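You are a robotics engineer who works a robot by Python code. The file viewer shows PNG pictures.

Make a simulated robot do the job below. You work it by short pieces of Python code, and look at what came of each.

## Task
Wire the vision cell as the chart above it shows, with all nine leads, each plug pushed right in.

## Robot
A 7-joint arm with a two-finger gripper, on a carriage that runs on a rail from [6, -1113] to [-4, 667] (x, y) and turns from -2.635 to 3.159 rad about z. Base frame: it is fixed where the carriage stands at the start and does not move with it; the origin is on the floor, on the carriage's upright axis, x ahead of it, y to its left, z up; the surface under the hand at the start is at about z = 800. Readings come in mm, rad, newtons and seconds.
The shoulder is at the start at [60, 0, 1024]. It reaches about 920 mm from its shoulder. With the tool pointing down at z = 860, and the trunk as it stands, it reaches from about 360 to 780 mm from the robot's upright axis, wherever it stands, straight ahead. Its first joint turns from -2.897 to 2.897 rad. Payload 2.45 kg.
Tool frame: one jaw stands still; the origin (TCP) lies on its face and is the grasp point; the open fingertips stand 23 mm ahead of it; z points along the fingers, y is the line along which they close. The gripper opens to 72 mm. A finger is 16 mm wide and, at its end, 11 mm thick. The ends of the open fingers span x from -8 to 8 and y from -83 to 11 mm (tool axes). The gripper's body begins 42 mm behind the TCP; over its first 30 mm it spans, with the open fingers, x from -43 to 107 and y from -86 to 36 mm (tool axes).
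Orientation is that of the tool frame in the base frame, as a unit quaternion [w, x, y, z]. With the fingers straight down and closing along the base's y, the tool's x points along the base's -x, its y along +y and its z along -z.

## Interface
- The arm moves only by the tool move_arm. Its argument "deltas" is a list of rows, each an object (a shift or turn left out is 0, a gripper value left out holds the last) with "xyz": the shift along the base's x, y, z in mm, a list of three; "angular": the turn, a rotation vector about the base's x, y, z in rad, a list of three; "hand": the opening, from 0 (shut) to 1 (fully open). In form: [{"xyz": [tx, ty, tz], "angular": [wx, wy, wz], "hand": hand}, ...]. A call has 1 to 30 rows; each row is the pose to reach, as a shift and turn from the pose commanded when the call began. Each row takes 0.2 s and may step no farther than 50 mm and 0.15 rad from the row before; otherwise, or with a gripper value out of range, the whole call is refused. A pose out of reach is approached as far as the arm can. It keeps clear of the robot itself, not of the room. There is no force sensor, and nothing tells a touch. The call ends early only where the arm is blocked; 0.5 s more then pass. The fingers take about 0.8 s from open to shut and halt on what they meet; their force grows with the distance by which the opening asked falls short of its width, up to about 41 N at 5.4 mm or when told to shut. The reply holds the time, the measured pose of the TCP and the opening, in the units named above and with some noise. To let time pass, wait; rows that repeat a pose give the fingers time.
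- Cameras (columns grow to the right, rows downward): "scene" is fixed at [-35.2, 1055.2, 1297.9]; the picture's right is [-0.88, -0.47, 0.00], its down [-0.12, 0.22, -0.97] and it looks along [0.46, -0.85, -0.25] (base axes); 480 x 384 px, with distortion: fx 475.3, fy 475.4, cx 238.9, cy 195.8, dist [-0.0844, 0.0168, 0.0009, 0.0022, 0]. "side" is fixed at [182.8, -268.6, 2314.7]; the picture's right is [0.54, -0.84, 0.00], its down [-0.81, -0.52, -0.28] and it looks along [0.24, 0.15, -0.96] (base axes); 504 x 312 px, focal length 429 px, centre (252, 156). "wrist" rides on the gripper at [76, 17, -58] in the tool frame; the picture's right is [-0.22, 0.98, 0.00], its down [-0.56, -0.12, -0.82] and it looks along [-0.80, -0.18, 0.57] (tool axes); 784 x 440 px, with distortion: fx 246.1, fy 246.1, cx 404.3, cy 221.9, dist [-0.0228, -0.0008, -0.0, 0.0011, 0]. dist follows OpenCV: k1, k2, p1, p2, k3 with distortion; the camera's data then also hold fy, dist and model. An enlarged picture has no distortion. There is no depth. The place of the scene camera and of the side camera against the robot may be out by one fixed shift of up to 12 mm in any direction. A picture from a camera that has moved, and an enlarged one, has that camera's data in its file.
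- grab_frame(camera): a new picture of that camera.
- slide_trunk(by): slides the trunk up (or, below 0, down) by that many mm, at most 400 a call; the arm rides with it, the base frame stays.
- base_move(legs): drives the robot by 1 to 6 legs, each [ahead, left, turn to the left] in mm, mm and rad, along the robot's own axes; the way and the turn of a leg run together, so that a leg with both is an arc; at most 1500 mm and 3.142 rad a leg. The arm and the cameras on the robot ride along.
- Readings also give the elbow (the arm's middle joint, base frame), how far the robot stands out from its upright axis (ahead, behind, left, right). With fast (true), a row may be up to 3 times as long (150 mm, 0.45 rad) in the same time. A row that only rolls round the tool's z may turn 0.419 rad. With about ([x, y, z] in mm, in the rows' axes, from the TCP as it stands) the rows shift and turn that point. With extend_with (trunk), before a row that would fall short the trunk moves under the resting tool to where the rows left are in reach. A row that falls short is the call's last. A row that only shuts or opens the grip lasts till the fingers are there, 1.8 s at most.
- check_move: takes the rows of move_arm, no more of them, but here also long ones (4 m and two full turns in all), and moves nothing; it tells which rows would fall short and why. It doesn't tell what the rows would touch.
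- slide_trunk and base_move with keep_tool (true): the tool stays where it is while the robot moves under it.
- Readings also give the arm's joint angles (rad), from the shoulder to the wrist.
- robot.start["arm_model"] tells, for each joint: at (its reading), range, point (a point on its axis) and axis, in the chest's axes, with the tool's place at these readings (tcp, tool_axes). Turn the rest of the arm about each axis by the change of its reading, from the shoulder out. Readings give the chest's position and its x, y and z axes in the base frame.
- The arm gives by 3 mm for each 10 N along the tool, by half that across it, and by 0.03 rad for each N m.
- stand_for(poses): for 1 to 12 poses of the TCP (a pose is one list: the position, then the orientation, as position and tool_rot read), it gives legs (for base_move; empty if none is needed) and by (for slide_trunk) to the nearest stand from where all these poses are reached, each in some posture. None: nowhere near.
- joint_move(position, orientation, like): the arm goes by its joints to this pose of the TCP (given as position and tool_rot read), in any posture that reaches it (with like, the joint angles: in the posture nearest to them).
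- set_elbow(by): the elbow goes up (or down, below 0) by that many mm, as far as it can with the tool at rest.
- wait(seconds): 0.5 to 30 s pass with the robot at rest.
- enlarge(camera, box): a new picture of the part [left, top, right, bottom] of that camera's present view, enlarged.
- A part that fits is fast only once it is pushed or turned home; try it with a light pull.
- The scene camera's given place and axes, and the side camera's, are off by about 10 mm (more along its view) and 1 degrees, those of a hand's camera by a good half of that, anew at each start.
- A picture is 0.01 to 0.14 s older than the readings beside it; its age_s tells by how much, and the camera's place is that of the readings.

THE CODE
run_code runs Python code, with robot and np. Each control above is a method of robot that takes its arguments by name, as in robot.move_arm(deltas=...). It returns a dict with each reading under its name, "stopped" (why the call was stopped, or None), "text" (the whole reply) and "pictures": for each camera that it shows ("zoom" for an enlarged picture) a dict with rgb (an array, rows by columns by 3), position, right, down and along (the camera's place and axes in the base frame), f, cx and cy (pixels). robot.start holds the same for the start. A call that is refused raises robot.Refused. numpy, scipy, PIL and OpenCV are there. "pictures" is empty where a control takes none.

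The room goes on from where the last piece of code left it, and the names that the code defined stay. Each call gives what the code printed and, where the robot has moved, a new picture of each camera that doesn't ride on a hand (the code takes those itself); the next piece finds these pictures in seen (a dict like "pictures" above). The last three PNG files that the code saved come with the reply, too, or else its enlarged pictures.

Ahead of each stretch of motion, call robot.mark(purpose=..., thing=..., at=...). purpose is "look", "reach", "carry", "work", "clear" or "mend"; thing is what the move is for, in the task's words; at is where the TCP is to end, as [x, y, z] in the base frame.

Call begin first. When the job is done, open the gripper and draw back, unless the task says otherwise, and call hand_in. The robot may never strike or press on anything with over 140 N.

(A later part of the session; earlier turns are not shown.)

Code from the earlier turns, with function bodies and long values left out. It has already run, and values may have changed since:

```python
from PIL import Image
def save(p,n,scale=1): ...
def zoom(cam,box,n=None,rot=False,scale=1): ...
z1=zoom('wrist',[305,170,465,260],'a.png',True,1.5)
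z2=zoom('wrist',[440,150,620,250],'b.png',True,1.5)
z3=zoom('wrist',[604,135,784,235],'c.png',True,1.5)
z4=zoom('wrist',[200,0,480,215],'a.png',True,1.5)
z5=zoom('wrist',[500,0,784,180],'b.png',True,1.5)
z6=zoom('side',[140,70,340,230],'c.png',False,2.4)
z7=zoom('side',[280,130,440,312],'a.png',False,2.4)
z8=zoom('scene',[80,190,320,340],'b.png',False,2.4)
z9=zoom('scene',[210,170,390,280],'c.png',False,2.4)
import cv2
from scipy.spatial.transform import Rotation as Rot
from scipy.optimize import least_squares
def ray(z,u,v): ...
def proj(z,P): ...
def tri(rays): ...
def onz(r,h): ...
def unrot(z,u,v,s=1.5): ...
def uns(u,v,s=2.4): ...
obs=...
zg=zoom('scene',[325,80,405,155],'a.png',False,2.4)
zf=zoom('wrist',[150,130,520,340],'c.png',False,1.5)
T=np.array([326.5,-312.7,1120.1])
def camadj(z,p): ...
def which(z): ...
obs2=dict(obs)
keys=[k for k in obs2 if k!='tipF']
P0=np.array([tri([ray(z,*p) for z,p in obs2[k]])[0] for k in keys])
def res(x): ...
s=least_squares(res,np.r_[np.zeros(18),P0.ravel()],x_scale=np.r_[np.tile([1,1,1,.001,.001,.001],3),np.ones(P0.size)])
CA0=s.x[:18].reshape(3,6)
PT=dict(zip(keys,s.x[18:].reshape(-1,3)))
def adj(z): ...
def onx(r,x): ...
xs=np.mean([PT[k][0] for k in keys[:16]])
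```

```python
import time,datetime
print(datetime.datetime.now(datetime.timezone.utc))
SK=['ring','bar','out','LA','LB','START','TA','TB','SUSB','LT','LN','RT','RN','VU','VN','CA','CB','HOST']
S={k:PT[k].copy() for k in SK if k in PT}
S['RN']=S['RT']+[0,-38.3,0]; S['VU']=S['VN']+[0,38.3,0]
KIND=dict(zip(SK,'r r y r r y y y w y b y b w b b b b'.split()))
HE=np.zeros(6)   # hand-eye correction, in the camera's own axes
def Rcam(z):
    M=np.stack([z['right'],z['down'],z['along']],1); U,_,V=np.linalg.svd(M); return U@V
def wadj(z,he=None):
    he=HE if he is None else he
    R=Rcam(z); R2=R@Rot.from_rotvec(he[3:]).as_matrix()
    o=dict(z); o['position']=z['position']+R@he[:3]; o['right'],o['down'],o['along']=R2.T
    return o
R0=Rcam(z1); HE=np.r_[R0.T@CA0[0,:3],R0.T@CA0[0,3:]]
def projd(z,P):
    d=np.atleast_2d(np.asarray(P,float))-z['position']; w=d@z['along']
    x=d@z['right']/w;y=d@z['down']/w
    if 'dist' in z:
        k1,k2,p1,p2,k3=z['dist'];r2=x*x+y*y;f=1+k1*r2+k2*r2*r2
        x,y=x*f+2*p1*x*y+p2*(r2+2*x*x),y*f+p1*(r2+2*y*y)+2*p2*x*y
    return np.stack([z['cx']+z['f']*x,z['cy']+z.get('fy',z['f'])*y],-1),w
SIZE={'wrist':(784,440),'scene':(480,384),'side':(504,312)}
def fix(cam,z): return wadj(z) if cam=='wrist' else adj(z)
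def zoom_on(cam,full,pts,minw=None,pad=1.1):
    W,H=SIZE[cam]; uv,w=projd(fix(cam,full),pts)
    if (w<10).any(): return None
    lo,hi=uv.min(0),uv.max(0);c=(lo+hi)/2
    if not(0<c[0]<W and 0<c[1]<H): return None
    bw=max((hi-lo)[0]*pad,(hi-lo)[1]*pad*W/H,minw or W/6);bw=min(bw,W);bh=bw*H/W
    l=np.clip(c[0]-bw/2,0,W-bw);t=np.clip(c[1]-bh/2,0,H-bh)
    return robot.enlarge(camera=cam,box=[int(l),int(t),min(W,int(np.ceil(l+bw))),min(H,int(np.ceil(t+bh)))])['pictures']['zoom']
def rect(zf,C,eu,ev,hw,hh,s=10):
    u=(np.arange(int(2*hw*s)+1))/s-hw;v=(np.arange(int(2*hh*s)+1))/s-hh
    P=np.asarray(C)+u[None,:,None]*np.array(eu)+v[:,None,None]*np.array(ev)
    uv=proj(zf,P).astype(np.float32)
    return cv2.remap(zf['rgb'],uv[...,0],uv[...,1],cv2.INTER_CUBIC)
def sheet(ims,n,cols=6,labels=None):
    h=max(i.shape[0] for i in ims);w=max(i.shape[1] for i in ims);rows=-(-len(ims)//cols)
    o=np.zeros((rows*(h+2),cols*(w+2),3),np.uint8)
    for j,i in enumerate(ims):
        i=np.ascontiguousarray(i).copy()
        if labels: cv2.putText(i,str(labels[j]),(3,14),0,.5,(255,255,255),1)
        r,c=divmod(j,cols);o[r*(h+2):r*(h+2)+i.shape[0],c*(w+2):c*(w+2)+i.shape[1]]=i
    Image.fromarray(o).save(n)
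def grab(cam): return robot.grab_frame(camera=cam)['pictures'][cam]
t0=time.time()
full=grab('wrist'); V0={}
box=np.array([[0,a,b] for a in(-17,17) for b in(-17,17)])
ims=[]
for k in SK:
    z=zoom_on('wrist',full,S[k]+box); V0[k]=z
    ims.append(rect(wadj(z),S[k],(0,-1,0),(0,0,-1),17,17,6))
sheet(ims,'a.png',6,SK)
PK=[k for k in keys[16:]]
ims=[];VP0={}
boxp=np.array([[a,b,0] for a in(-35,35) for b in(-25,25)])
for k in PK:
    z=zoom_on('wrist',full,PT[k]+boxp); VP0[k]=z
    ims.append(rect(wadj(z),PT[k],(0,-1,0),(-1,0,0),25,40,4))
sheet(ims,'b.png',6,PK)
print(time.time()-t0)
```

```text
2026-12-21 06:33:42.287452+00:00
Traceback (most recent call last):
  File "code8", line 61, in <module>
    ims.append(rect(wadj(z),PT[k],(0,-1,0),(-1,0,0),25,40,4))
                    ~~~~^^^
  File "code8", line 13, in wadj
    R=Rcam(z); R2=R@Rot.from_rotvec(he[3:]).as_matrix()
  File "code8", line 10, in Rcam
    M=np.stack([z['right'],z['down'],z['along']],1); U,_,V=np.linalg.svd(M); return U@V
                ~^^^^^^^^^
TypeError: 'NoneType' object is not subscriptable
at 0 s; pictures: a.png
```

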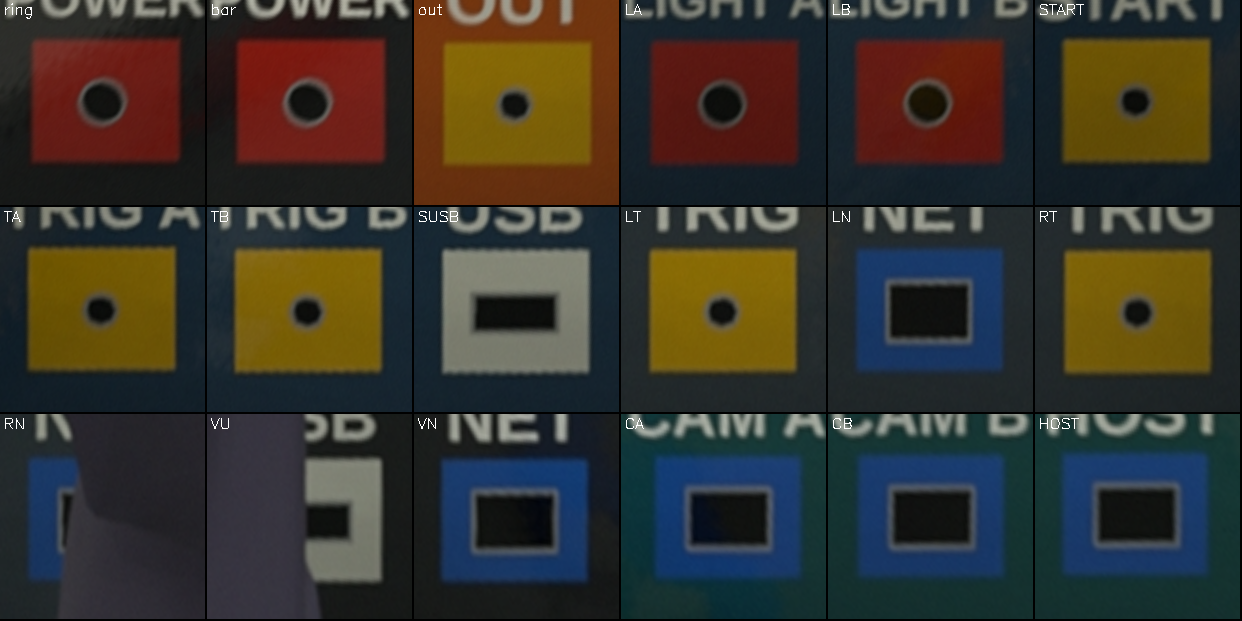

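```python
from scipy.ndimage import gaussian_filter1d, gaussian_filter
def label_fit(zf,C,kind,search=4.0,s=10,LW=24.2,LH=20.2):
    """returns corner pixels (4x2) of the coloured label in the zoom picture, quality"""
    hw,hh=LW/2+search+3,LH/2+search+3
    im=rect(zf,C,(0,-1,0),(0,0,-1),hw,hh,s).astype(float)
    im=gaussian_filter(im,(1.2,1.2,0))
    H,W=im.shape[:2]
    lin=im
    # label colour from a ring round the hole, near the best offset
    R,G,B=lin[...,0],lin[...,1],lin[...,2]
    f={'r':R-.5*(G+B),'y':G+.3*R-1.3*B,'b':B-.7*G-.3*R,'w':(R+G+B)/3}[kind]
    if kind=='y' and abs(C[1]-S['out'][1])<15: f=G-B*.5
    gx=np.gradient(f,axis=1);gy=np.gradient(f,axis=0)
    a,b=int(LW/2*s),int(LH/2*s)
    sx=cv2.boxFilter(gx,-1,(3,2*b-20));sy=cv2.boxFilter(gy,-1,(2*a-20,3))
    n=int(search*s);cy,cx=H//2,W//2
    sc=np.minimum(np.minimum(sx[cy-n:cy+n+1,cx-n-a:cx+n+1-a],-sx[cy-n:cy+n+1,cx-n+a:cx+n+1+a]),np.minimum(sy[cy-n-b:cy+n+1-b,cx-n:cx+n+1],-sy[cy-n+b:cy+n+1+b,cx-n:cx+n+1]))
    sm=sx[cy-n:cy+n+1,cx-n-a:cx+n+1-a]-sx[cy-n:cy+n+1,cx-n+a:cx+n+1+a]+sy[cy-n-b:cy+n+1-b,cx-n:cx+n+1]-sy[cy-n+b:cy+n+1+b,cx-n:cx+n+1]
    j,i=np.unravel_index(np.argmax(gaussian_filter(sm+2*sc,2)),sc.shape);cy+=j-n;cx+=i-n
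    lines=[];q=[]
    for g,c0,sg,hl,cl in((gx,cx-a,1,b,cy),(gx,cx+a,-1,b,cy),(gy.T,cy-b,1,a,cx),(gy.T,cy+b,-1,a,cx)):
        ts=[];ps=[];st=[]
        for t in range(cl-hl+15,cl+hl-19,5):
            pr=sg*g[t:t+5,c0-14:c0+15].mean(0);m=np.argmax(pr)
            if m<3 or m>25: ts.append(t+2);ps.append(np.nan);st.append(0);continue
            w=np.clip(pr-.4*pr[m],0,None);w[:max(0,m-7)]=0;w[m+8:]=0
            ts.append(t+2);ps.append(c0-14+(w*np.arange(29)).sum()/max(w.sum(),1e-9));st.append(pr[m])
        ts,ps,st=map(np.array,(ts,ps,st));ok=np.isfinite(ps)&(st>0.8)
        if ok.sum()<8: return None,0
        for it in range(4):
            co=np.polyfit(ts[ok],ps[ok],1);e=np.abs(np.polyval(co,ts)-ps)
            ok2=np.isfinite(ps)&(st>.8)&(e<max(1.5,2*np.median(e[ok])))
            if ok2.sum()<8: return None,0
            ok=ok2
        lines.append(co);q.append((ok&(e<2)).mean()*(abs(co[0])<.06))
    cs=[]
    for v,h in((0,2),(1,2),(1,3),(0,3)):
        x,y=np.linalg.solve([[1,-lines[v][0]],[-lines[h][0],1]],[lines[v][1],lines[h][1]])
        cs.append(np.asarray(C)+np.array([0,-(x/s-hw),-(y/s-hh)]))
    cs=np.array(cs)
    return cs,min(q)
VIEWS=[]   # each: dict(name, obs={socket:(zoom camera data, corner pixels)})
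def strip(z): return {k:v for k,v in z.items() if k!='rgb'}
def sock_view(name,full=None,which_=None,search=3.0,qmin=.7,verbose=True,zs=None,store=True):
    full=full or grab('wrist');o={};ims=[];lab=[]
    for k in (which_ or SK):
        z=zs[k] if zs else zoom_on('wrist',full,S[k]+box)
        if z is None: continue
        zf=wadj(z)
        try: cs,q=label_fit(zf,S[k],KIND[k],search)
        except Exception as e: cs,q=None,0
        ims.append(rect(zf,S[k],(0,-1,0),(0,0,-1),17,17,5));lab.append(k+' %.2f'%q)
        if cs is None or q<qmin: continue
        o[k]=(strip(z),proj(zf,cs))
        if verbose: print(k,'off',(cs.mean(0)-S[k])[1:],'size %.2f %.2f q %.2f'%((cs[0,1]+cs[3,1]-cs[1,1]-cs[2,1])/2,(cs[0,2]+cs[1,2]-cs[2,2]-cs[3,2])/2,q))
    v=dict(name=name,obs=o,cam=strip(full))
    if store and o: VIEWS.append(v)
    return v,ims,lab
v,ims,lab=sock_view('start',full,zs=V0)
ims=[];lab=[]
for k in PK:
    z=zoom_on('wrist',full,PT[k]+boxp); VP0[k]=z
    if z is None: continue
    ims.append(rect(wadj(z),PT[k],(0,-1,0),(-1,0,0),25,40,4));lab.append(k)
sheet(ims,'b.png',6,lab)
```

```text
ring off [-0.56  0.3 ] size 24.59 20.38 q 1.00
bar off [-0.25  0.23] size 24.61 20.41 q 1.00
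out off [-0.15 -0.18] size 24.50 20.33 q 1.00
LA off [-0.17  0.  ] size 24.42 20.41 q 1.00
LB off [0.15 0.12] size 24.41 20.39 q 1.00
START off [0.17 0.31] size 24.40 20.28 q 1.00
TA off [0.13 0.07] size 24.42 20.25 q 1.00
TB off [ 0.22 -0.16] size 24.30 20.25 q 1.00
SUSB off [ 0.09 -0.31] size 24.46 20.50 q 1.00
LT off [ 0.08 -0.17] size 24.29 20.19 q 1.00
LN off [ 0.14 -0.07] size 24.37 20.33 q 1.00
RT off [-0.05 -0.37] size 24.27 20.21 q 1.00
VN off [ 0.34 -0.65] size 24.42 20.45 q 1.00
CA off [-0.77 -0.11] size 24.28 20.33 q 0.95
CB off [-0.07  0.07] size 24.25 20.35 q 1.00
HOST off [0.4  0.42] size 24.21 20.31 q 0.98
at 0 s; pictures: b.png
```

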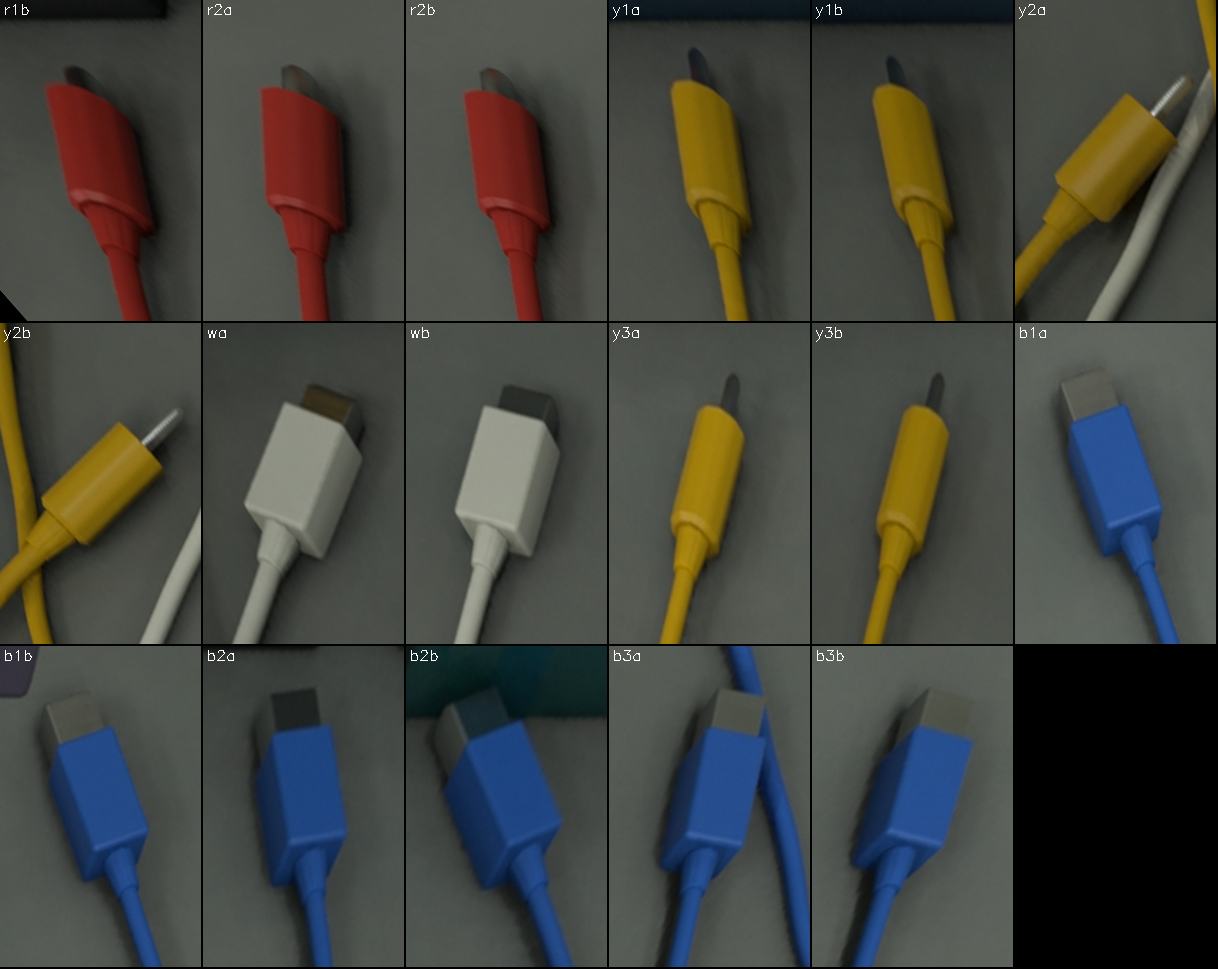

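```python
from scipy.spatial.transform import Slerp
def Rtool(psi,th,roll=0):
    a=np.array([np.cos(psi),np.sin(psi),0]);y=np.array([-np.sin(psi),np.cos(psi),0]);z=a*np.sin(th)-np.array([0,0,1])*np.cos(th)
    return np.stack([np.cross(y,z),y,z],1)
def quat(R): q=Rot.from_matrix(R).as_quat(); return [float(q[3]),*map(float,q[:3])]
def fromq(q): return Rot.from_quat([q[1],q[2],q[3],q[0]]).as_matrix()
D=np.deg2rad
def pl(p,R): return [*map(float,p),*quat(R)]
for name,ps in {'right':[pl([672,-579,848],Rtool(0,D(18))),pl([540,-600,825],Rtool(D(-15),D(18))),pl([672,152,848],Rtool(0,D(18))),pl([525,-325,825],Rtool(D(20),D(18))),pl([530,14,825],Rtool(D(-40),D(18)))],
 'left':[pl([672,317,848],Rtool(0,D(18))),pl([630,342,825],Rtool(D(10),D(18))),pl([672,43,848],Rtool(0,D(18)))]}.items():
    r=robot.stand_for(poses=ps); print(name,r['text'])
import inspect
print([m for m in dir(robot) if not m.startswith('_')])
```

```text
right legs: [[1.3, -219.3, 0.0]]
by: 0.0
left legs: [[-0.9, 150.0, 0.0]]
by: 0.0
['Refused', 'start']
at 0 s; pictures: scene, side
```

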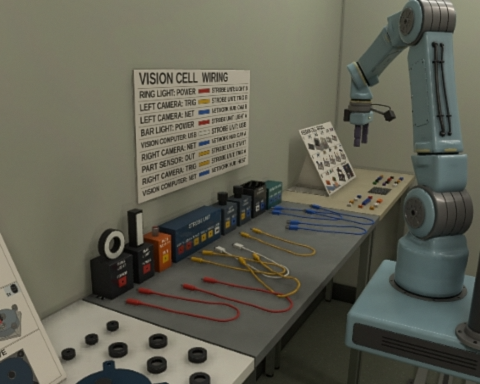

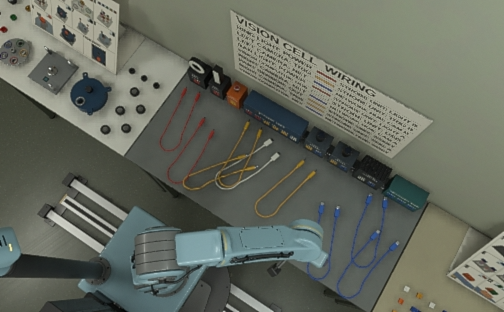

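```python
robot.mark(purpose='reach',thing='blue lead for VISION COMPUTER: NET',at=[645,-450,825])
r=robot.base_move(legs=[[1.3,-225,0]])
print(r['text'])
LAST=r
full=grab('wrist'); print(strip(full)); save(full,'a.png')
v,ims,lab=sock_view('base1',full,search=6)
sheet(ims,'b.png',6,lab)
```

```text
t: 1.9
position: [329.4, -534.9, 1120.0]
tool_rot: [0.0, -0.002, 1.0, 0.001]
width: 72.0
joint angles: [0.778, 0.169, -0.099, 1.883, -0.339, 1.283, -1.243]
elbow: [133.1, -298.0, 1415.5]
trunk travel left (down, up): [-507.0, 83.0]
robot x, y, heading: [0.3, -223.4, 0.004]
stands out: [387.0, 228.0, 1100.0, 1101.0]
chest position: [1.8, -222.6, 1025.4]
chest axes: [[1.0, 0.0035, 0.0], [-0.0035, 1.0, 0.0002], [0.0, -0.0002, 1.0]]
{'position': array([ 254.3, -516. , 1178.3]), 'right': array([0.21, 0.98, 0.  ]), 'down': array([ 0.56, -0.12,  0.82]), 'along': array([ 0.8 , -0.17, -0.57]), 'f': 246.1, 'cx': 404.3, 'cy': 221.9, 'fy': 246.1, 'dist': array([-0.02, -0.  , -0.  ,  0.  ,  0.  ]), 'model': 'radial', 'age_s': 0.084}
LA off [1.14 0.37] size 24.49 20.42 q 1.00
LB off [1.4  0.46] size 24.47 20.41 q 1.00
START off [1.41 0.55] size 24.49 20.26 q 1.00
TA off [1.15 0.49] size 24.45 20.26 q 1.00
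TB off [1.47 0.32] size 24.37 20.30 q 1.00
SUSB off [1.4  0.07] size 24.48 20.51 q 1.00
LT off [1.03 0.45] size 24.37 20.27 q 1.00
LN off [1.19 0.34] size 24.44 20.36 q 1.00
RT off [1.12 0.05] size 24.33 20.25 q 1.00
RN off [1.19 0.17] size 24.42 20.37 q 1.00
VU off [ 1.57 -0.12] size 24.51 20.51 q 1.00
VN off [ 1.56 -0.  ] size 24.47 20.50 q 1.00
CA off [-0.07  0.35] size 24.32 20.34 q 0.98
at 2 s; pictures: scene, side, a.png, b.png
```

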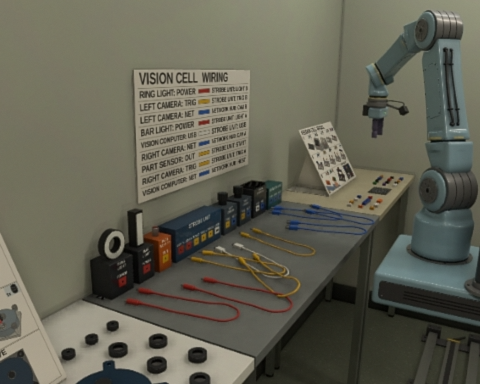

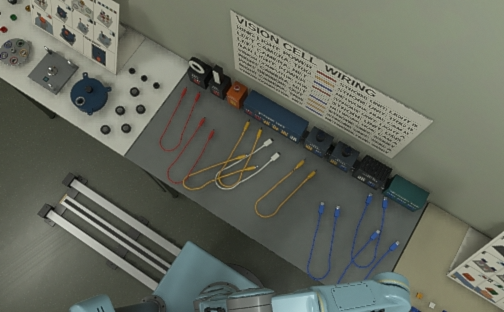

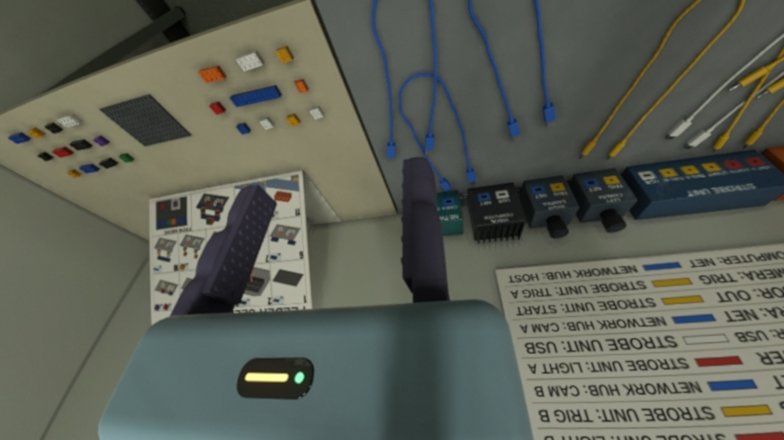

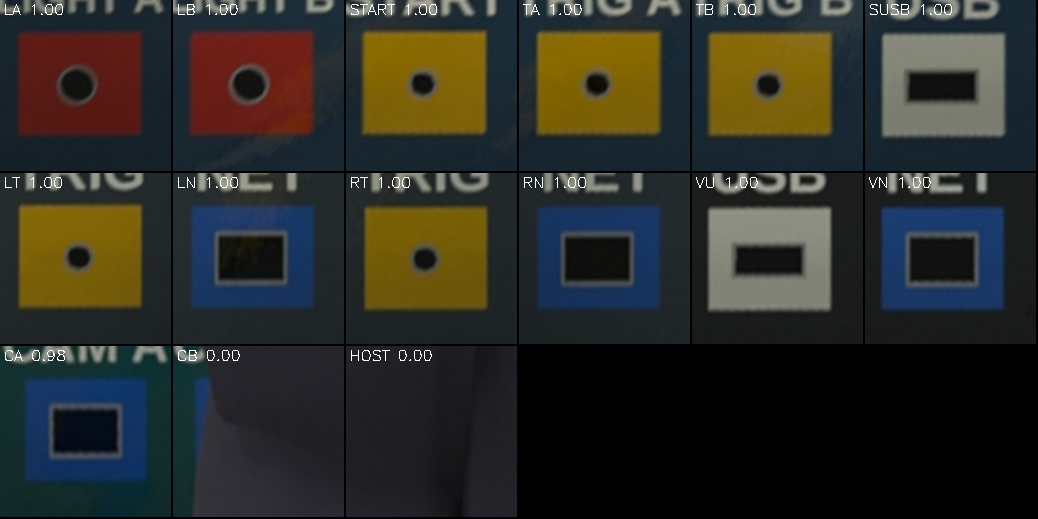

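```python
for i in range(3):
    z=grab('wrist'); print(z['position'],z['along']*1000,z['right']*1000)
CMD=dict(p=np.array(LAST['position'],float),R=Rtool(0.0035,0),h=1.0)
LOG=[]
def blend(pts,rad):
    """polyline with rounded corners -> dense points and their fractional waypoint index"""
    out=[pts[0]];idx=[0.]
    n=len(pts)
    for i in range(1,n):
        if i<n-1:
            l0=np.linalg.norm(pts[i]-pts[i-1]);l1=np.linalg.norm(pts[i+1]-pts[i])
            r0=min(rad[i],l0*(1. if i==1 else .5))/max(l0,1e-6);r1=min(rad[i],l1*(1. if i==n-2 else .5))/max(l1,1e-6)
            A=pts[i]+(pts[i-1]-pts[i])*r0;B=pts[i]+(pts[i+1]-pts[i])*r1;ia,ib=i-r0,i+r1
        else: A=pts[i];ia=i
        p0,i0=out[-1],idx[-1]
        for t in np.linspace(0,1,41)[1:]: out.append(p0+(A-p0)*t);idx.append(i0+(ia-i0)*t)
        if i<n-1:
            for t in np.linspace(0,1,41)[1:]:
                out.append((1-t)**2*A+2*t*(1-t)*pts[i]+t*t*B);idx.append((1-t)**2*ia+2*t*(1-t)*i+t*t*ib)
    return np.array(out),np.array(idx)
def plan(wps,v=170,acc=300,w=.55,vend=None):
    """wps: list of (p,R or None,hand or None,corner radius)"""
    P=[CMD['p']];Rs=[CMD['R']];Hs=[CMD['h']];rad=[0]
    for wp in wps:
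        p,R,h,rd=(list(wp)+[None,None,30])[:4] if len(wp)==1 else (list(wp)+[None,30])[:4] if len(wp)==2 else (list(wp)+[30])[:4]
        P.append(np.array(p,float));Rs.append(Rs[-1] if R is None else R);Hs.append(Hs[-1] if h is None else h);rad.append(rd)
    pts,idx=blend(P,rad);idx=np.clip(idx,0,len(P)-1)
    sl=Slerp(np.arange(len(P)),Rot.from_matrix(Rs));rr=sl(idx)
    ds=np.maximum(np.maximum(np.linalg.norm(np.diff(pts,axis=0),axis=1),(rr[1:]*rr[:-1].inv()).magnitude()*v/w),1e-6)
    s=np.r_[0,np.cumsum(ds)];L=s[-1]
    vv=min(v,np.sqrt(L*acc));T=L/vv+vv/acc;n=max(1,int(np.ceil(T/.2)));ta=vv/acc
    rows=[]
    for k in range(1,n+1):
        t=T*k/n
        sk=.5*acc*t*t if t<ta else (L-.5*acc*(T-t)**2 if t>T-ta else vv*(t-ta/2))
        f=np.interp(sk,s,idx);p=np.array([np.interp(sk,s,pts[:,j]) for j in range(3)])
        rows.append((p,sl([min(f,len(P)-1)])[0].as_matrix(),float(np.interp(f,np.arange(len(P)),Hs))))
    return rows
def mkrows(rows):
    return [dict(xyz=[float(x) for x in p-CMD['p']],angular=[float(x) for x in Rot.from_matrix(R@CMD['R'].T).as_rotvec()],hand=float(np.clip(h,0,1))) for p,R,h in rows]
def send(rows,quiet=False):
    global LAST
    for i in range(0,len(rows),30):
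        ch=rows[i:i+30]
        r=robot.move_arm(deltas=mkrows(ch));LAST=r
        CMD['p'],CMD['R'],CMD['h']=ch[-1][0].copy(),ch[-1][1].copy(),ch[-1][2]
        e=np.array(r['position'])-CMD['p'];er=Rot.from_matrix(fromq(r['tool_rot'])@CMD['R'].T).as_rotvec()
        LOG.append((r['t'],CMD['p'].copy(),CMD['R'].copy(),np.array(r['position']),r['tool_rot'],r['width']))
        if not quiet or r['stopped']: print('t',r['t'],'cmd',CMD['p'],'err',e,'mrad',er*1000,'w',r['width'],'stopped',r['stopped'])
        if r['stopped']: print(r['text']); raise RuntimeError('stopped')
    return r
def go(wps,**k): return send(plan(wps,**k))
def hand(mm): return mm/72
R1=Rtool(D(7),D(25))
rows=plan([([590,-456,915],R1,hand(32))],v=200)
print(len(rows),robot.check_move(deltas=mkrows(rows))['text'])
r=send(rows);print(r['text'])
full=grab('wrist'); print(strip(full)); save(full,'a.png',1.5)
v,ims,lab=sock_view('mid1',full,search=7)
sheet(ims,'b.png',6,lab)
```

```text
[ 254.3 -516.  1178.3] [ 799.4 -174.7 -574.8] [213.6 976.9   0.1]
[ 254.3 -516.  1178.3] [ 799.4 -174.7 -574.8] [213.6 976.9   0.1]
[ 254.3 -516.  1178.3] [ 799.4 -174.7 -574.8] [213.6 976.9   0.1]
12 every row is in reach
t 4.8 cmd [ 590. -456.  915.] err [-2.  -1.   0.8] mrad [-0.17  0.29 -1.33] w 32.2 stopped None
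t: 4.8
position: [588.0, -457.0, 915.8]
tool_rot: [0.216, -0.059, 0.975, 0.013]
width: 32.2
joint angles: [0.653, 0.693, 0.22, 1.81, 0.279, 0.361, -1.049]
elbow: [296.2, -390.5, 1314.2]
joints allow a turn about the tool's z of: [5.061, -3.142]
trunk travel left (down, up): [-507.0, 83.0]
robot x, y, heading: [3.1, -226.7, 0.001]
stands out: [608.0, 228.0, 1100.0, 1100.0]
chest position: [1.7, -223.1, 1025.4]
chest axes: [[1.0, 0.0035, 0.0001], [-0.0035, 1.0, -0.0001], [-0.0001, 0.0001, 1.0]]
{'position': array([ 494.5, -448.5,  936.1]), 'right': array([0.08, 0.99, 0.09]), 'down': array([ 0.17, -0.11,  0.98]), 'along': array([ 0.98, -0.06, -0.18]), 'f': 246.1, 'cx': 404.3, 'cy': 221.9, 'fy': 246.1, 'dist': array([-0.02, -0.  , -0.  ,  0.  ,  0.  ]), 'model': 'radial', 'age_s': 0.088}
LT off [3.31 3.41] size 24.51 20.26 q 1.00
LN off [3.09 3.38] size 24.49 20.27 q 1.00
RT off [3.05 3.12] size 24.45 20.25 q 1.00
RN off [2.83 3.25] size 24.44 20.31 q 1.00
VU off [3.03 3.02] size 24.51 20.39 q 1.00
VN off [2.87 3.1 ] size 24.45 20.37 q 1.00
CA off [1.21 3.29] size 24.23 20.25 q 1.00
CB off [1.73 3.27] size 24.18 20.23 q 1.00
HOST off [2.42 3.51] size 24.12 20.18 q 1.00
at 5 s; pictures: scene, side, a.png, b.png
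```

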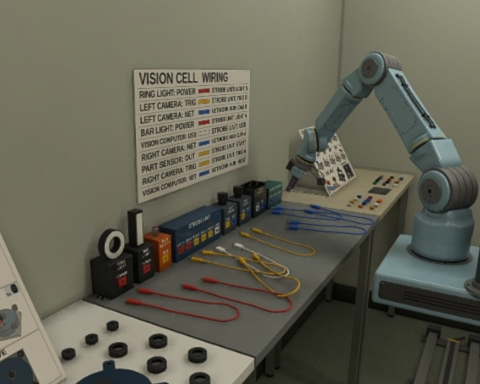

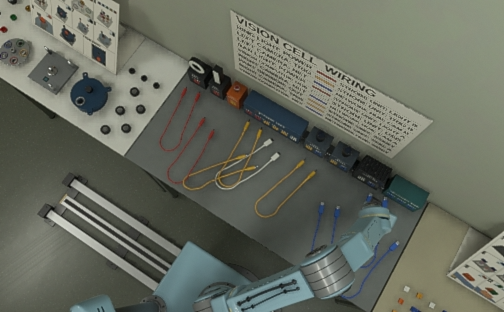

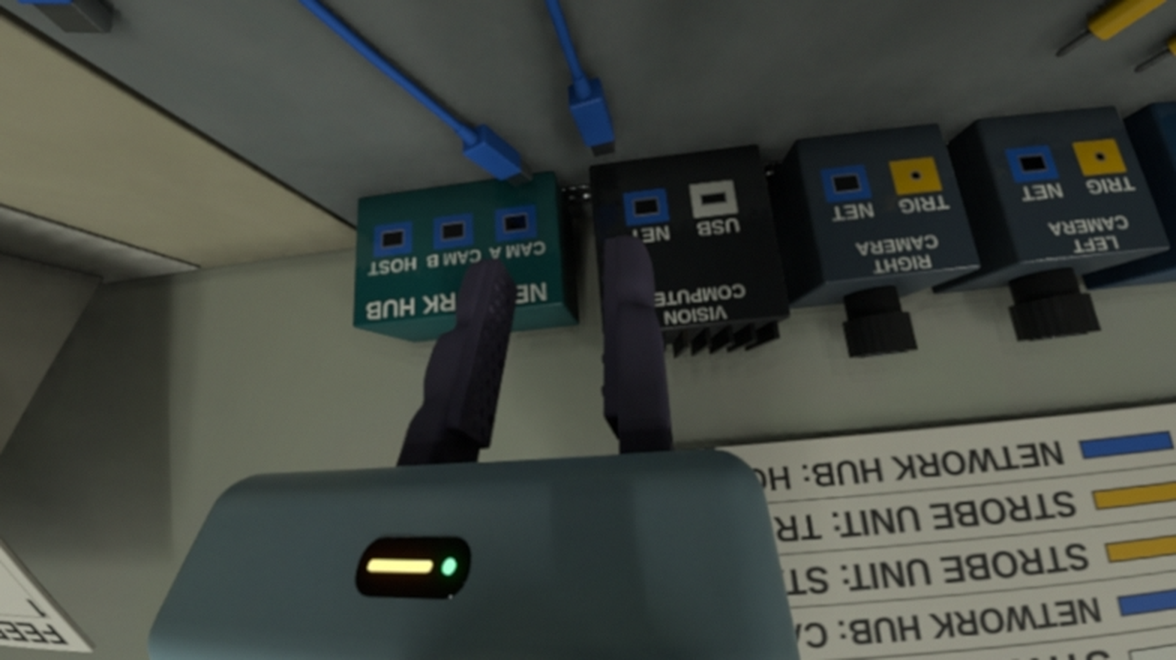

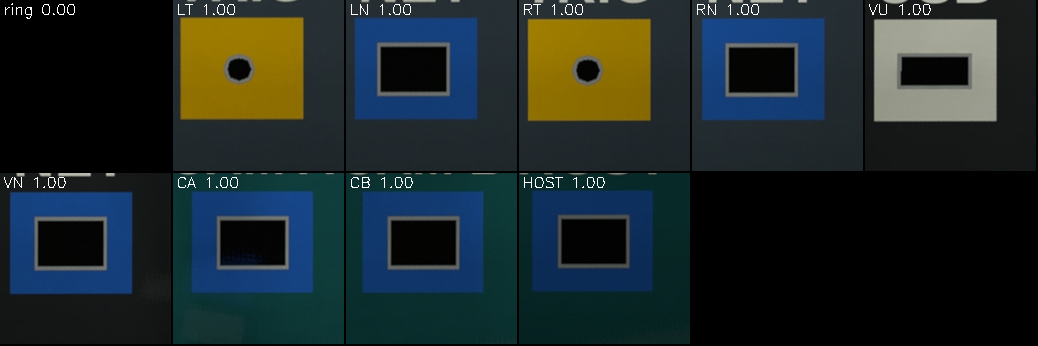

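```python
VIEWS[0]['tcp']=(np.array(robot.start['position']),robot.start['tool_rot'])
VIEWS[1]['tcp']=(np.array([329.4,-534.9,1120.0]),[0.0,-0.002,1.0,0.001])
VIEWS[2]['tcp']=(np.array(LAST['position']),LAST['tool_rot'])
print(repr(LAST['position']),repr(LAST['tool_rot']))
for v in VIEWS:
    p,q=v['tcp'];R=fromq(q);print(R.T@(v['cam']['position']-p),(R.T@Rcam(v['cam'])).T.ravel()*1000)
DEV={'ring':0,'bar':1,'out':2,'LA':3,'LB':3,'START':3,'TA':3,'TB':3,'SUSB':3,'LT':4,'LN':4,'RT':5,'RN':5,'VU':6,'VN':6,'CA':7,'CB':7,'HOST':7}
CS=np.array([[1,1],[-1,1],[-1,-1],[1,-1]])
def BA(sp=.25,sr=.0006,show=True):
    global HE,YAW
    nv=len(VIEWS)
    def unpack(x): return x[:6],x[6],x[7],x[8],x[9:27],x[27:35],x[35:37],x[37:].reshape(nv,6)
    def socks(x):
        he,x0,yaw,z0,ys,dx,L,pv=unpack(x)
        return {k:np.array([x0-yaw*ys[i]+dx[DEV[k]],ys[i],z0]) for i,k in enumerate(SK)}
    def f(x):
        he,x0,yaw,z0,ys,dx,L,pv=unpack(x);SS=socks(x);r=[]
        off=np.stack([-yaw*CS[:,0]*L[0]/2,CS[:,0]*L[0]/2,CS[:,1]*L[1]/2],1)
        for v,pp in zip(VIEWS,pv):
            c=wadj(v['cam'],he);R=Rot.from_rotvec(pp[3:]).as_matrix()@np.stack([c['right'],c['down'],c['along']],1);o=c['position']+pp[:3]
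            for k,(z,uv) in v['obs'].items():
                d=(SS[k]+off-o)@R
                e=np.stack([z['cx']+z['f']*d[:,0]/d[:,2],z['cy']+z['f']*d[:,1]/d[:,2]],1)-uv
                sg=np.hypot(.35,0.04*z['f']/d[:,2].mean())*(1+(d[:,0]**2+d[:,1]**2).mean()/d[:,2].mean()**2*.5)
                m=e.mean(0);r.append(np.r_[m/sg,(e-m).ravel()/sg/3])
        r=[np.concatenate(r)]
        r+=[he[:3]/4,he[3:]/.01,dx/.1,(pv[:,:3]/sp).ravel(),(pv[:,3:]/sr).ravel()]
        return np.concatenate(r)
    x0=np.r_[HE,np.mean([S[k][0] for k in SK]),0,S['VN'][2],[S[k][1] for k in SK],np.zeros(8),24.2,20.2,np.zeros(6*nv)]
    sc=np.r_[1,1,1,.002,.002,.002,1,.002,1,np.ones(28),np.tile([1,1,1,.002,.002,.002],nv)]
    s=least_squares(f,x0,x_scale=sc,loss='soft_l1',f_scale=2)
    he,x0,yaw,z0,ys,dx,L,pv=unpack(s.x);sd=np.sqrt(np.diag(np.linalg.inv(s.jac.T@s.jac)))
    HE=he.copy();YAW=yaw;S.update(socks(s.x))
    global LAB; LAB=L.copy()
    if show:
        print('rms',np.sqrt(np.mean(s.fun**2)),'HE',he*[1,1,1,1e3,1e3,1e3],'sd',sd[:6]*[1,1,1,1e3,1e3,1e3]);print('x0,yaw,z0',x0,yaw*1e3,z0,'sd',sd[6:9]*[1,1e3,1],'L',L,'dx',dx);print('ys',ys)
        for v,pp in list(zip(VIEWS,pv))[-8:]: print(v['name'],pp*[1,1,1,1e3,1e3,1e3])
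BA()
```

```text
[588.0, -457.0, 915.8] [0.216, -0.059, 0.975, 0.013]
[ 74.5  18.3 -57. ] [-217.17  976.13   -0.67 -559.88 -125.13 -819.07 -799.61 -177.5   573.69]
[ 75.02  19.32 -58.26] [-217.51  976.06    1.83 -561.02 -123.49 -818.54 -798.71 -179.07  574.45]
[ 74.63  19.71 -57.17] [-218.71  975.79   -1.5  -558.64 -126.47 -819.71 -800.05 -178.44  572.78]
rms 0.19346294416096127 HE [-1.04 -1.14 -7.21 -5.31  3.31 -6.25] sd [3.84 2.41 2.69 3.36 1.45 0.86]
x0,yaw,z0 679.6605049016856 7.1432066735768815 830.8677494076817 sd [2.5  1.69 2.21] L [24.21 20.22] dx [ 0.    0.01 -0.01 -0.    0.01 -0.02 -0.    0.01]
ys [ 308.21  219.99  143.79   74.71   36.73   -1.39  -39.45  -77.45 -115.52 -180.75 -218.76 -282.85 -320.85 -393.87 -431.93 -508.03 -546.07 -583.98]
start [-0.17  0.06  0.12 -0.03  0.03  0.26]
base1 [ 0.17  0.16 -0.13 -0.12 -0.03 -0.11]
mid1 [ 0.01 -0.24  0.01  0.17  0.01 -0.06]
at 5 s; pictures: none, as the robot has not moved
```

```python
CN=np.array([74.7,19.1,-57.5])
RN_=Rot.from_matrix([fromq(v['tcp'][1]).T@Rcam(v['cam']) for v in VIEWS]).mean().as_matrix()
def toolcam(z):
    """the picture's camera expressed in the tool frame"""
    o=dict(z);o['position']=CN+RN_@HE[:3];o['right'],o['down'],o['along']=(RN_@Rot.from_rotvec(HE[3:]).as_matrix()).T;return o
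def draw(z,segs,s=1.5,col=(255,0,0),im=None):
    if im is None: im=cv2.resize(z['rgb'],None,fx=s,fy=s,interpolation=cv2.INTER_CUBIC)
    for seg in segs:
        uv=(proj(z,np.array(seg,float))+.5)*s-.5
        cv2.polylines(im,[np.round(uv*16).astype(np.int32)],False,col,1,cv2.LINE_AA,4)
    return im
def gam(im,g=.6): return (255*(im/255.)**g).astype(np.uint8)
zF=zoom('wrist',[250,145,490,315])
def fing(w): return [[(8,0,-40),(8,0,23),(-8,0,23),(-8,0,-40)],[(8,-w,-40),(8,-w,23),(-8,-w,23),(-8,-w,-40)],[(8,0,23),(8,11,23)],[(8,-w,23),(8,-w-11,23)]]
zz=toolcam(zF);zz['rgb']=gam(zF['rgb'])
Image.fromarray(draw(zz,fing(32),1.8)).save('a.png')
zz=toolcam(zf);zz['rgb']=gam(zf['rgb'])
Image.fromarray(draw(zz,fing(72),1.8)).save('b.png')
print(zF['rgb'].shape,zF['f'],zf['f'],toolcam(zF)['position'])
```

```text
(443, 784, 3) 633.1 501.5 [ 81.33  19.52 -60.7 ]
at 5 s; pictures: a.png, b.png
```

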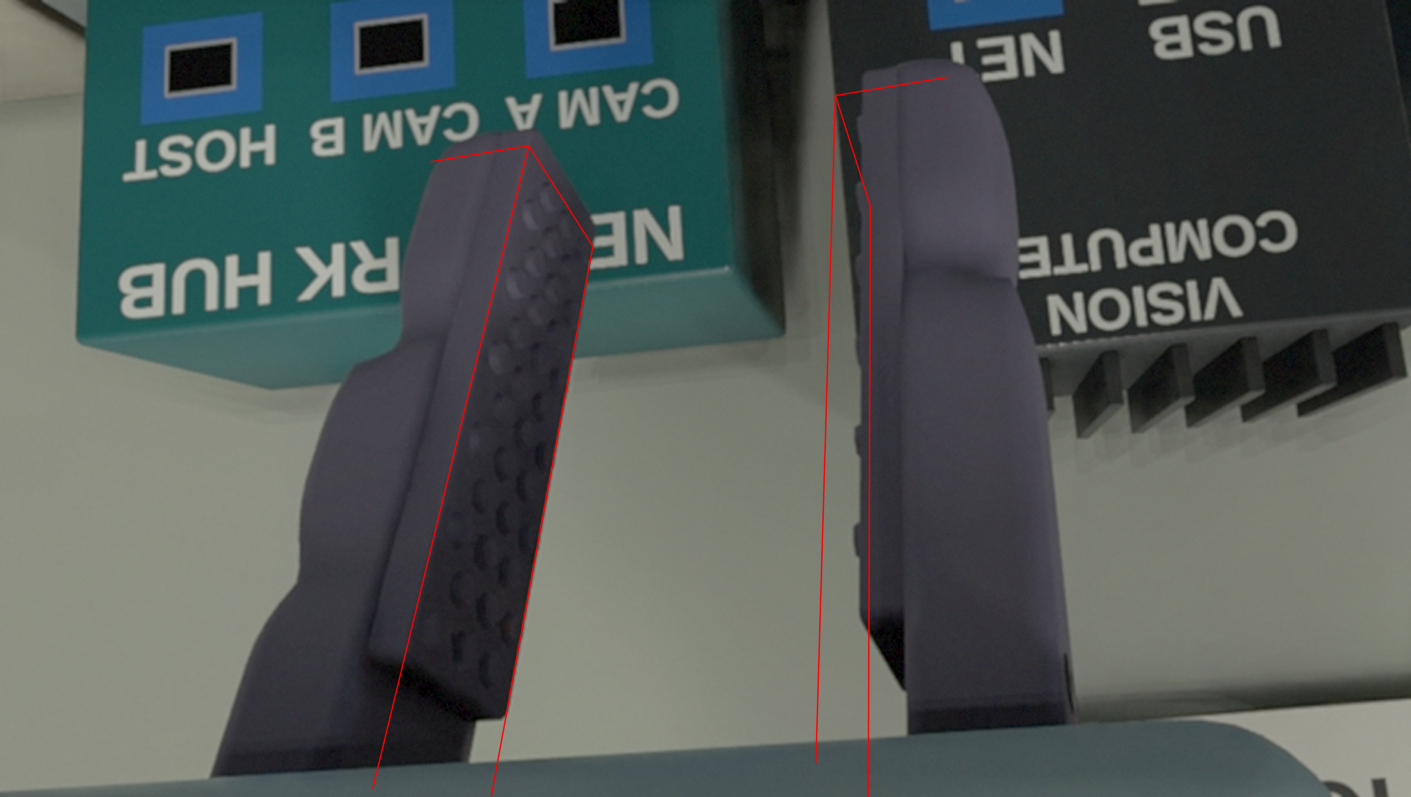

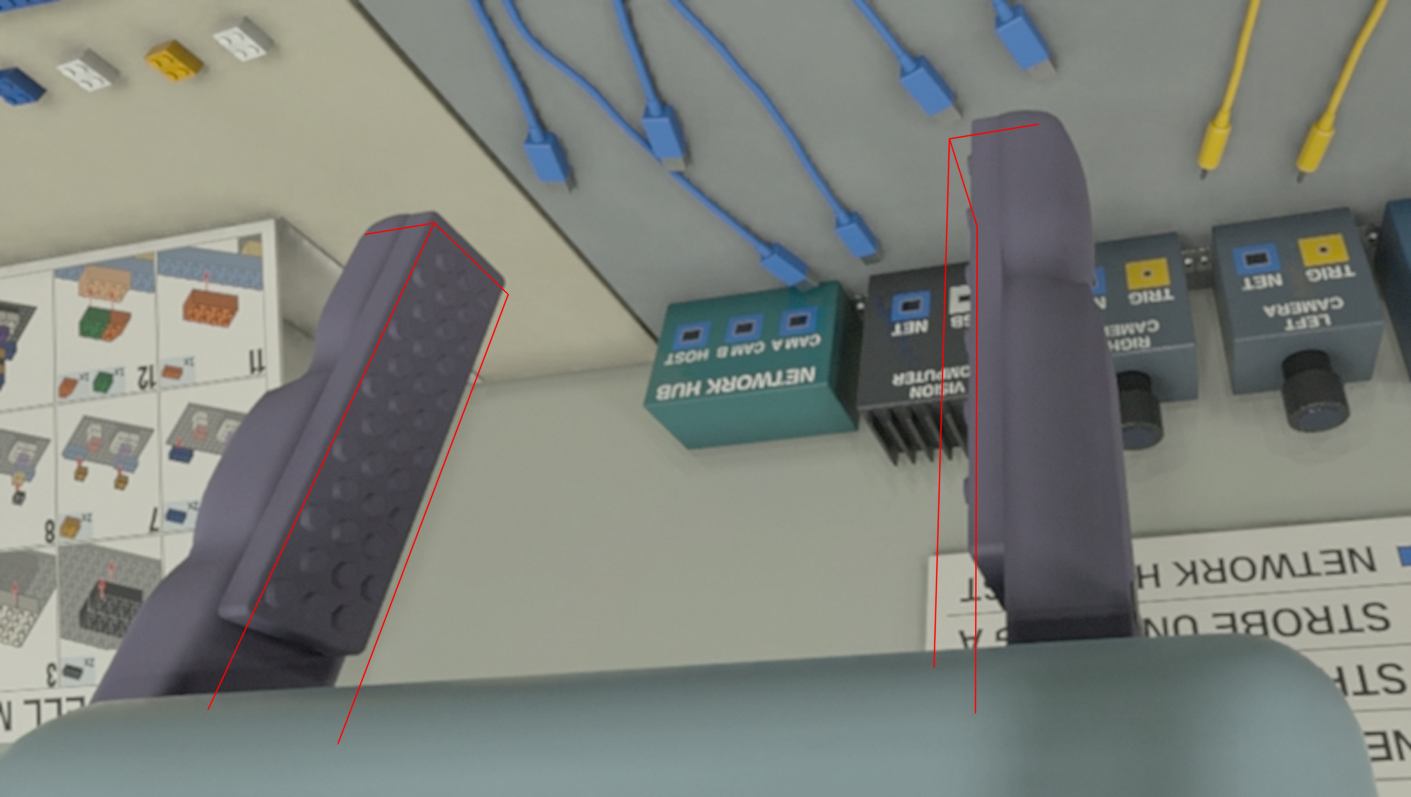

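```python
zA=zoom('wrist',[310,150,442,224]);zB=zoom('wrist',[290,240,422,314])
def grid(im,step=100):
    im=im.copy()
    for x in range(0,im.shape[1],step):
        for y in range(0,im.shape[0],step):
            cv2.drawMarker(im,(x,y),(255,255,0),cv2.MARKER_CROSS,7,1)
    return im
Image.fromarray(grid(cv2.resize(gam(zA['rgb'],.55),None,fx=1.8,fy=1.8,interpolation=cv2.INTER_CUBIC))).save('a.png')
Image.fromarray(grid(cv2.resize(gam(zB['rgb'],.55),None,fx=1.8,fy=1.8,interpolation=cv2.INTER_CUBIC))).save('b.png')
```

```text
at 5 s; pictures: a.png, b.png
```

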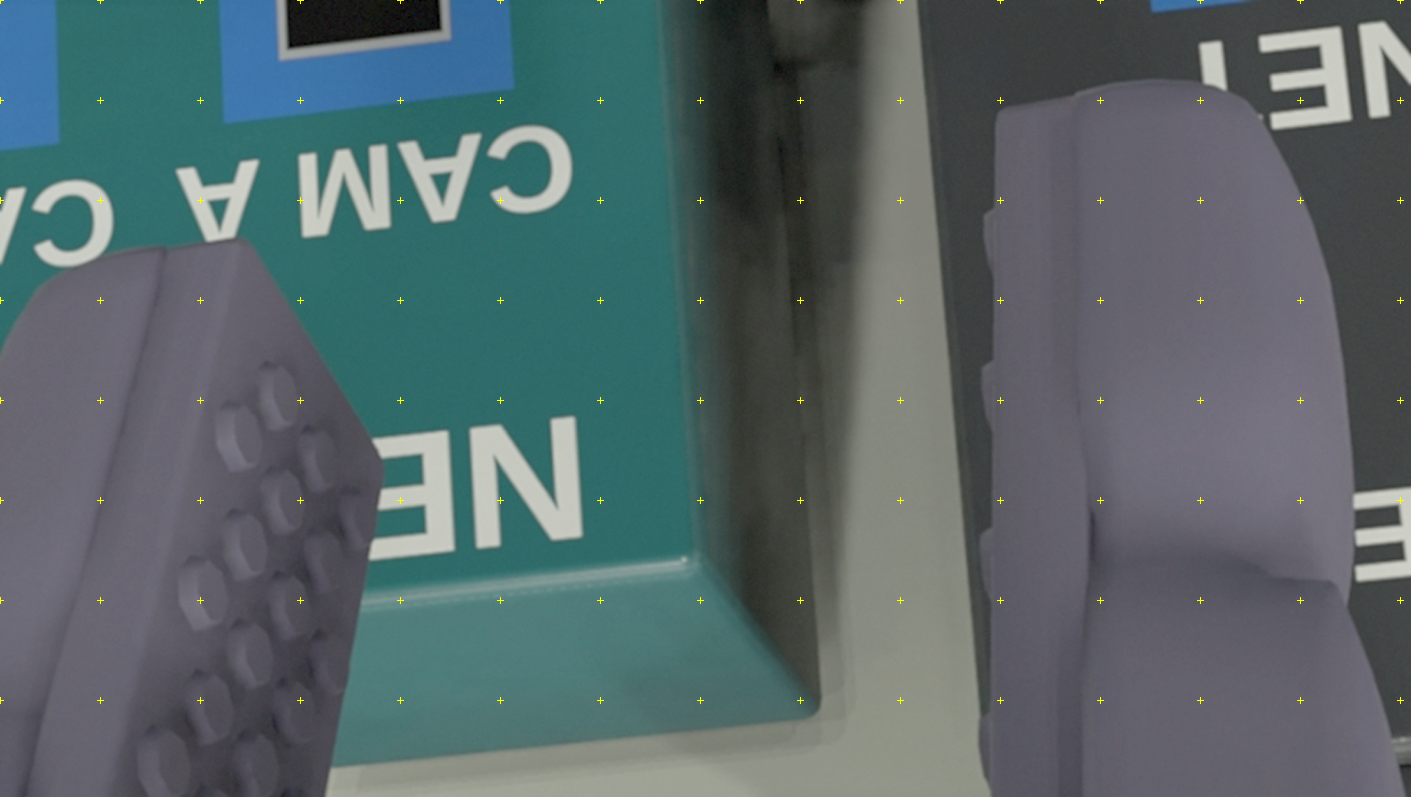

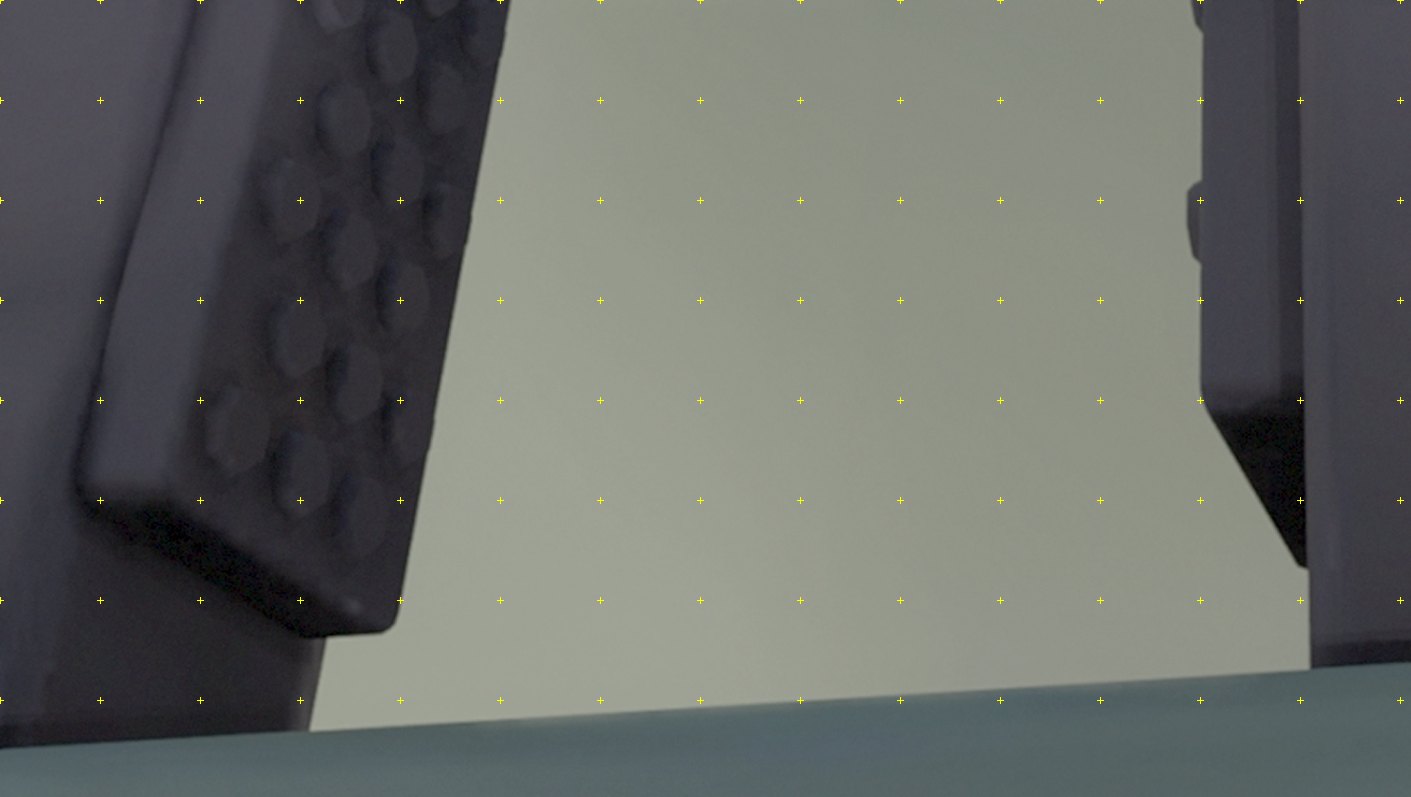

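```python
FOBS=[(zA,(997,108),(1,0,1)),(zA,(244,236),(1,32,1)),(zA,(386,462),(-1,32,1)),(zB,(1200,402),(1,0,0)),(zB,(165,500),(1,32,0)),(zB,(396,631),(-1,32,0)),
(zf,(436,209),(1,72,1)),(zf,(506,280),(-1,72,1)),(zf,(246,622),(1,72,0)),(zf,(360,655),(-1,72,0))]
def fres(c,R,dl,zr,hw,zt):
    r=[]
    for z,uv,(sx,w,t) in FOBS:
        P=np.array([sx*hw,dl if w==0 else -w-dl,zt if t else zr]);d=(P-c)@R
        e=np.array([z['cx']+z['f']*d[0]/d[2],z['cy']+z['f']*d[1]/d[2]])-np.array(uns(*uv,1.8))
        r+=list(e/z['f']*d[2]/.12)
    return np.array(r)
def f(x):
    R=RN_@Rot.from_rotvec(x[3:6]).as_matrix()
    return np.r_[fres(x[:3],R,*x[6:]),(x[8]-8)/.2,(x[9]-23)/.05,(x[6]-.3)/.5,x[3:6]/.03]
s=least_squares(f,np.r_[78,17,-59,0,0,0,0,-25,8,23],x_scale=[1,1,1,.01,.01,.01,1,1,1,1])
print(s.x*[1,1,1,1e3,1e3,1e3,1,1,1,1],np.sqrt(np.diag(np.linalg.inv(s.jac.T@s.jac)))*[1,1,1,1e3,1e3,1e3,1,1,1,1]);print(s.fun)
print('HE equiv',RN_.T@(s.x[:3]-CN))
```

```text
[ 78.55  17.02 -60.94  -4.55   2.12  -3.14   0.72 -31.75   7.49  23.  ] [0.4  0.22 0.53 2.59 3.06 1.32 0.08 0.26 0.06 0.05]
[-0.37 -0.5   0.19 -0.54 -0.57 -0.95  0.33  1.77  1.3  -1.47 -1.03  2.01 -0.86  1.74  0.01 -0.23  0.07 -5.06  0.93  3.22 -2.56  0.    0.84 -0.15  0.07 -0.1 ]
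HE equiv [-2.86  0.92 -4.68]
at 5 s; pictures: none, as the robot has not moved
```

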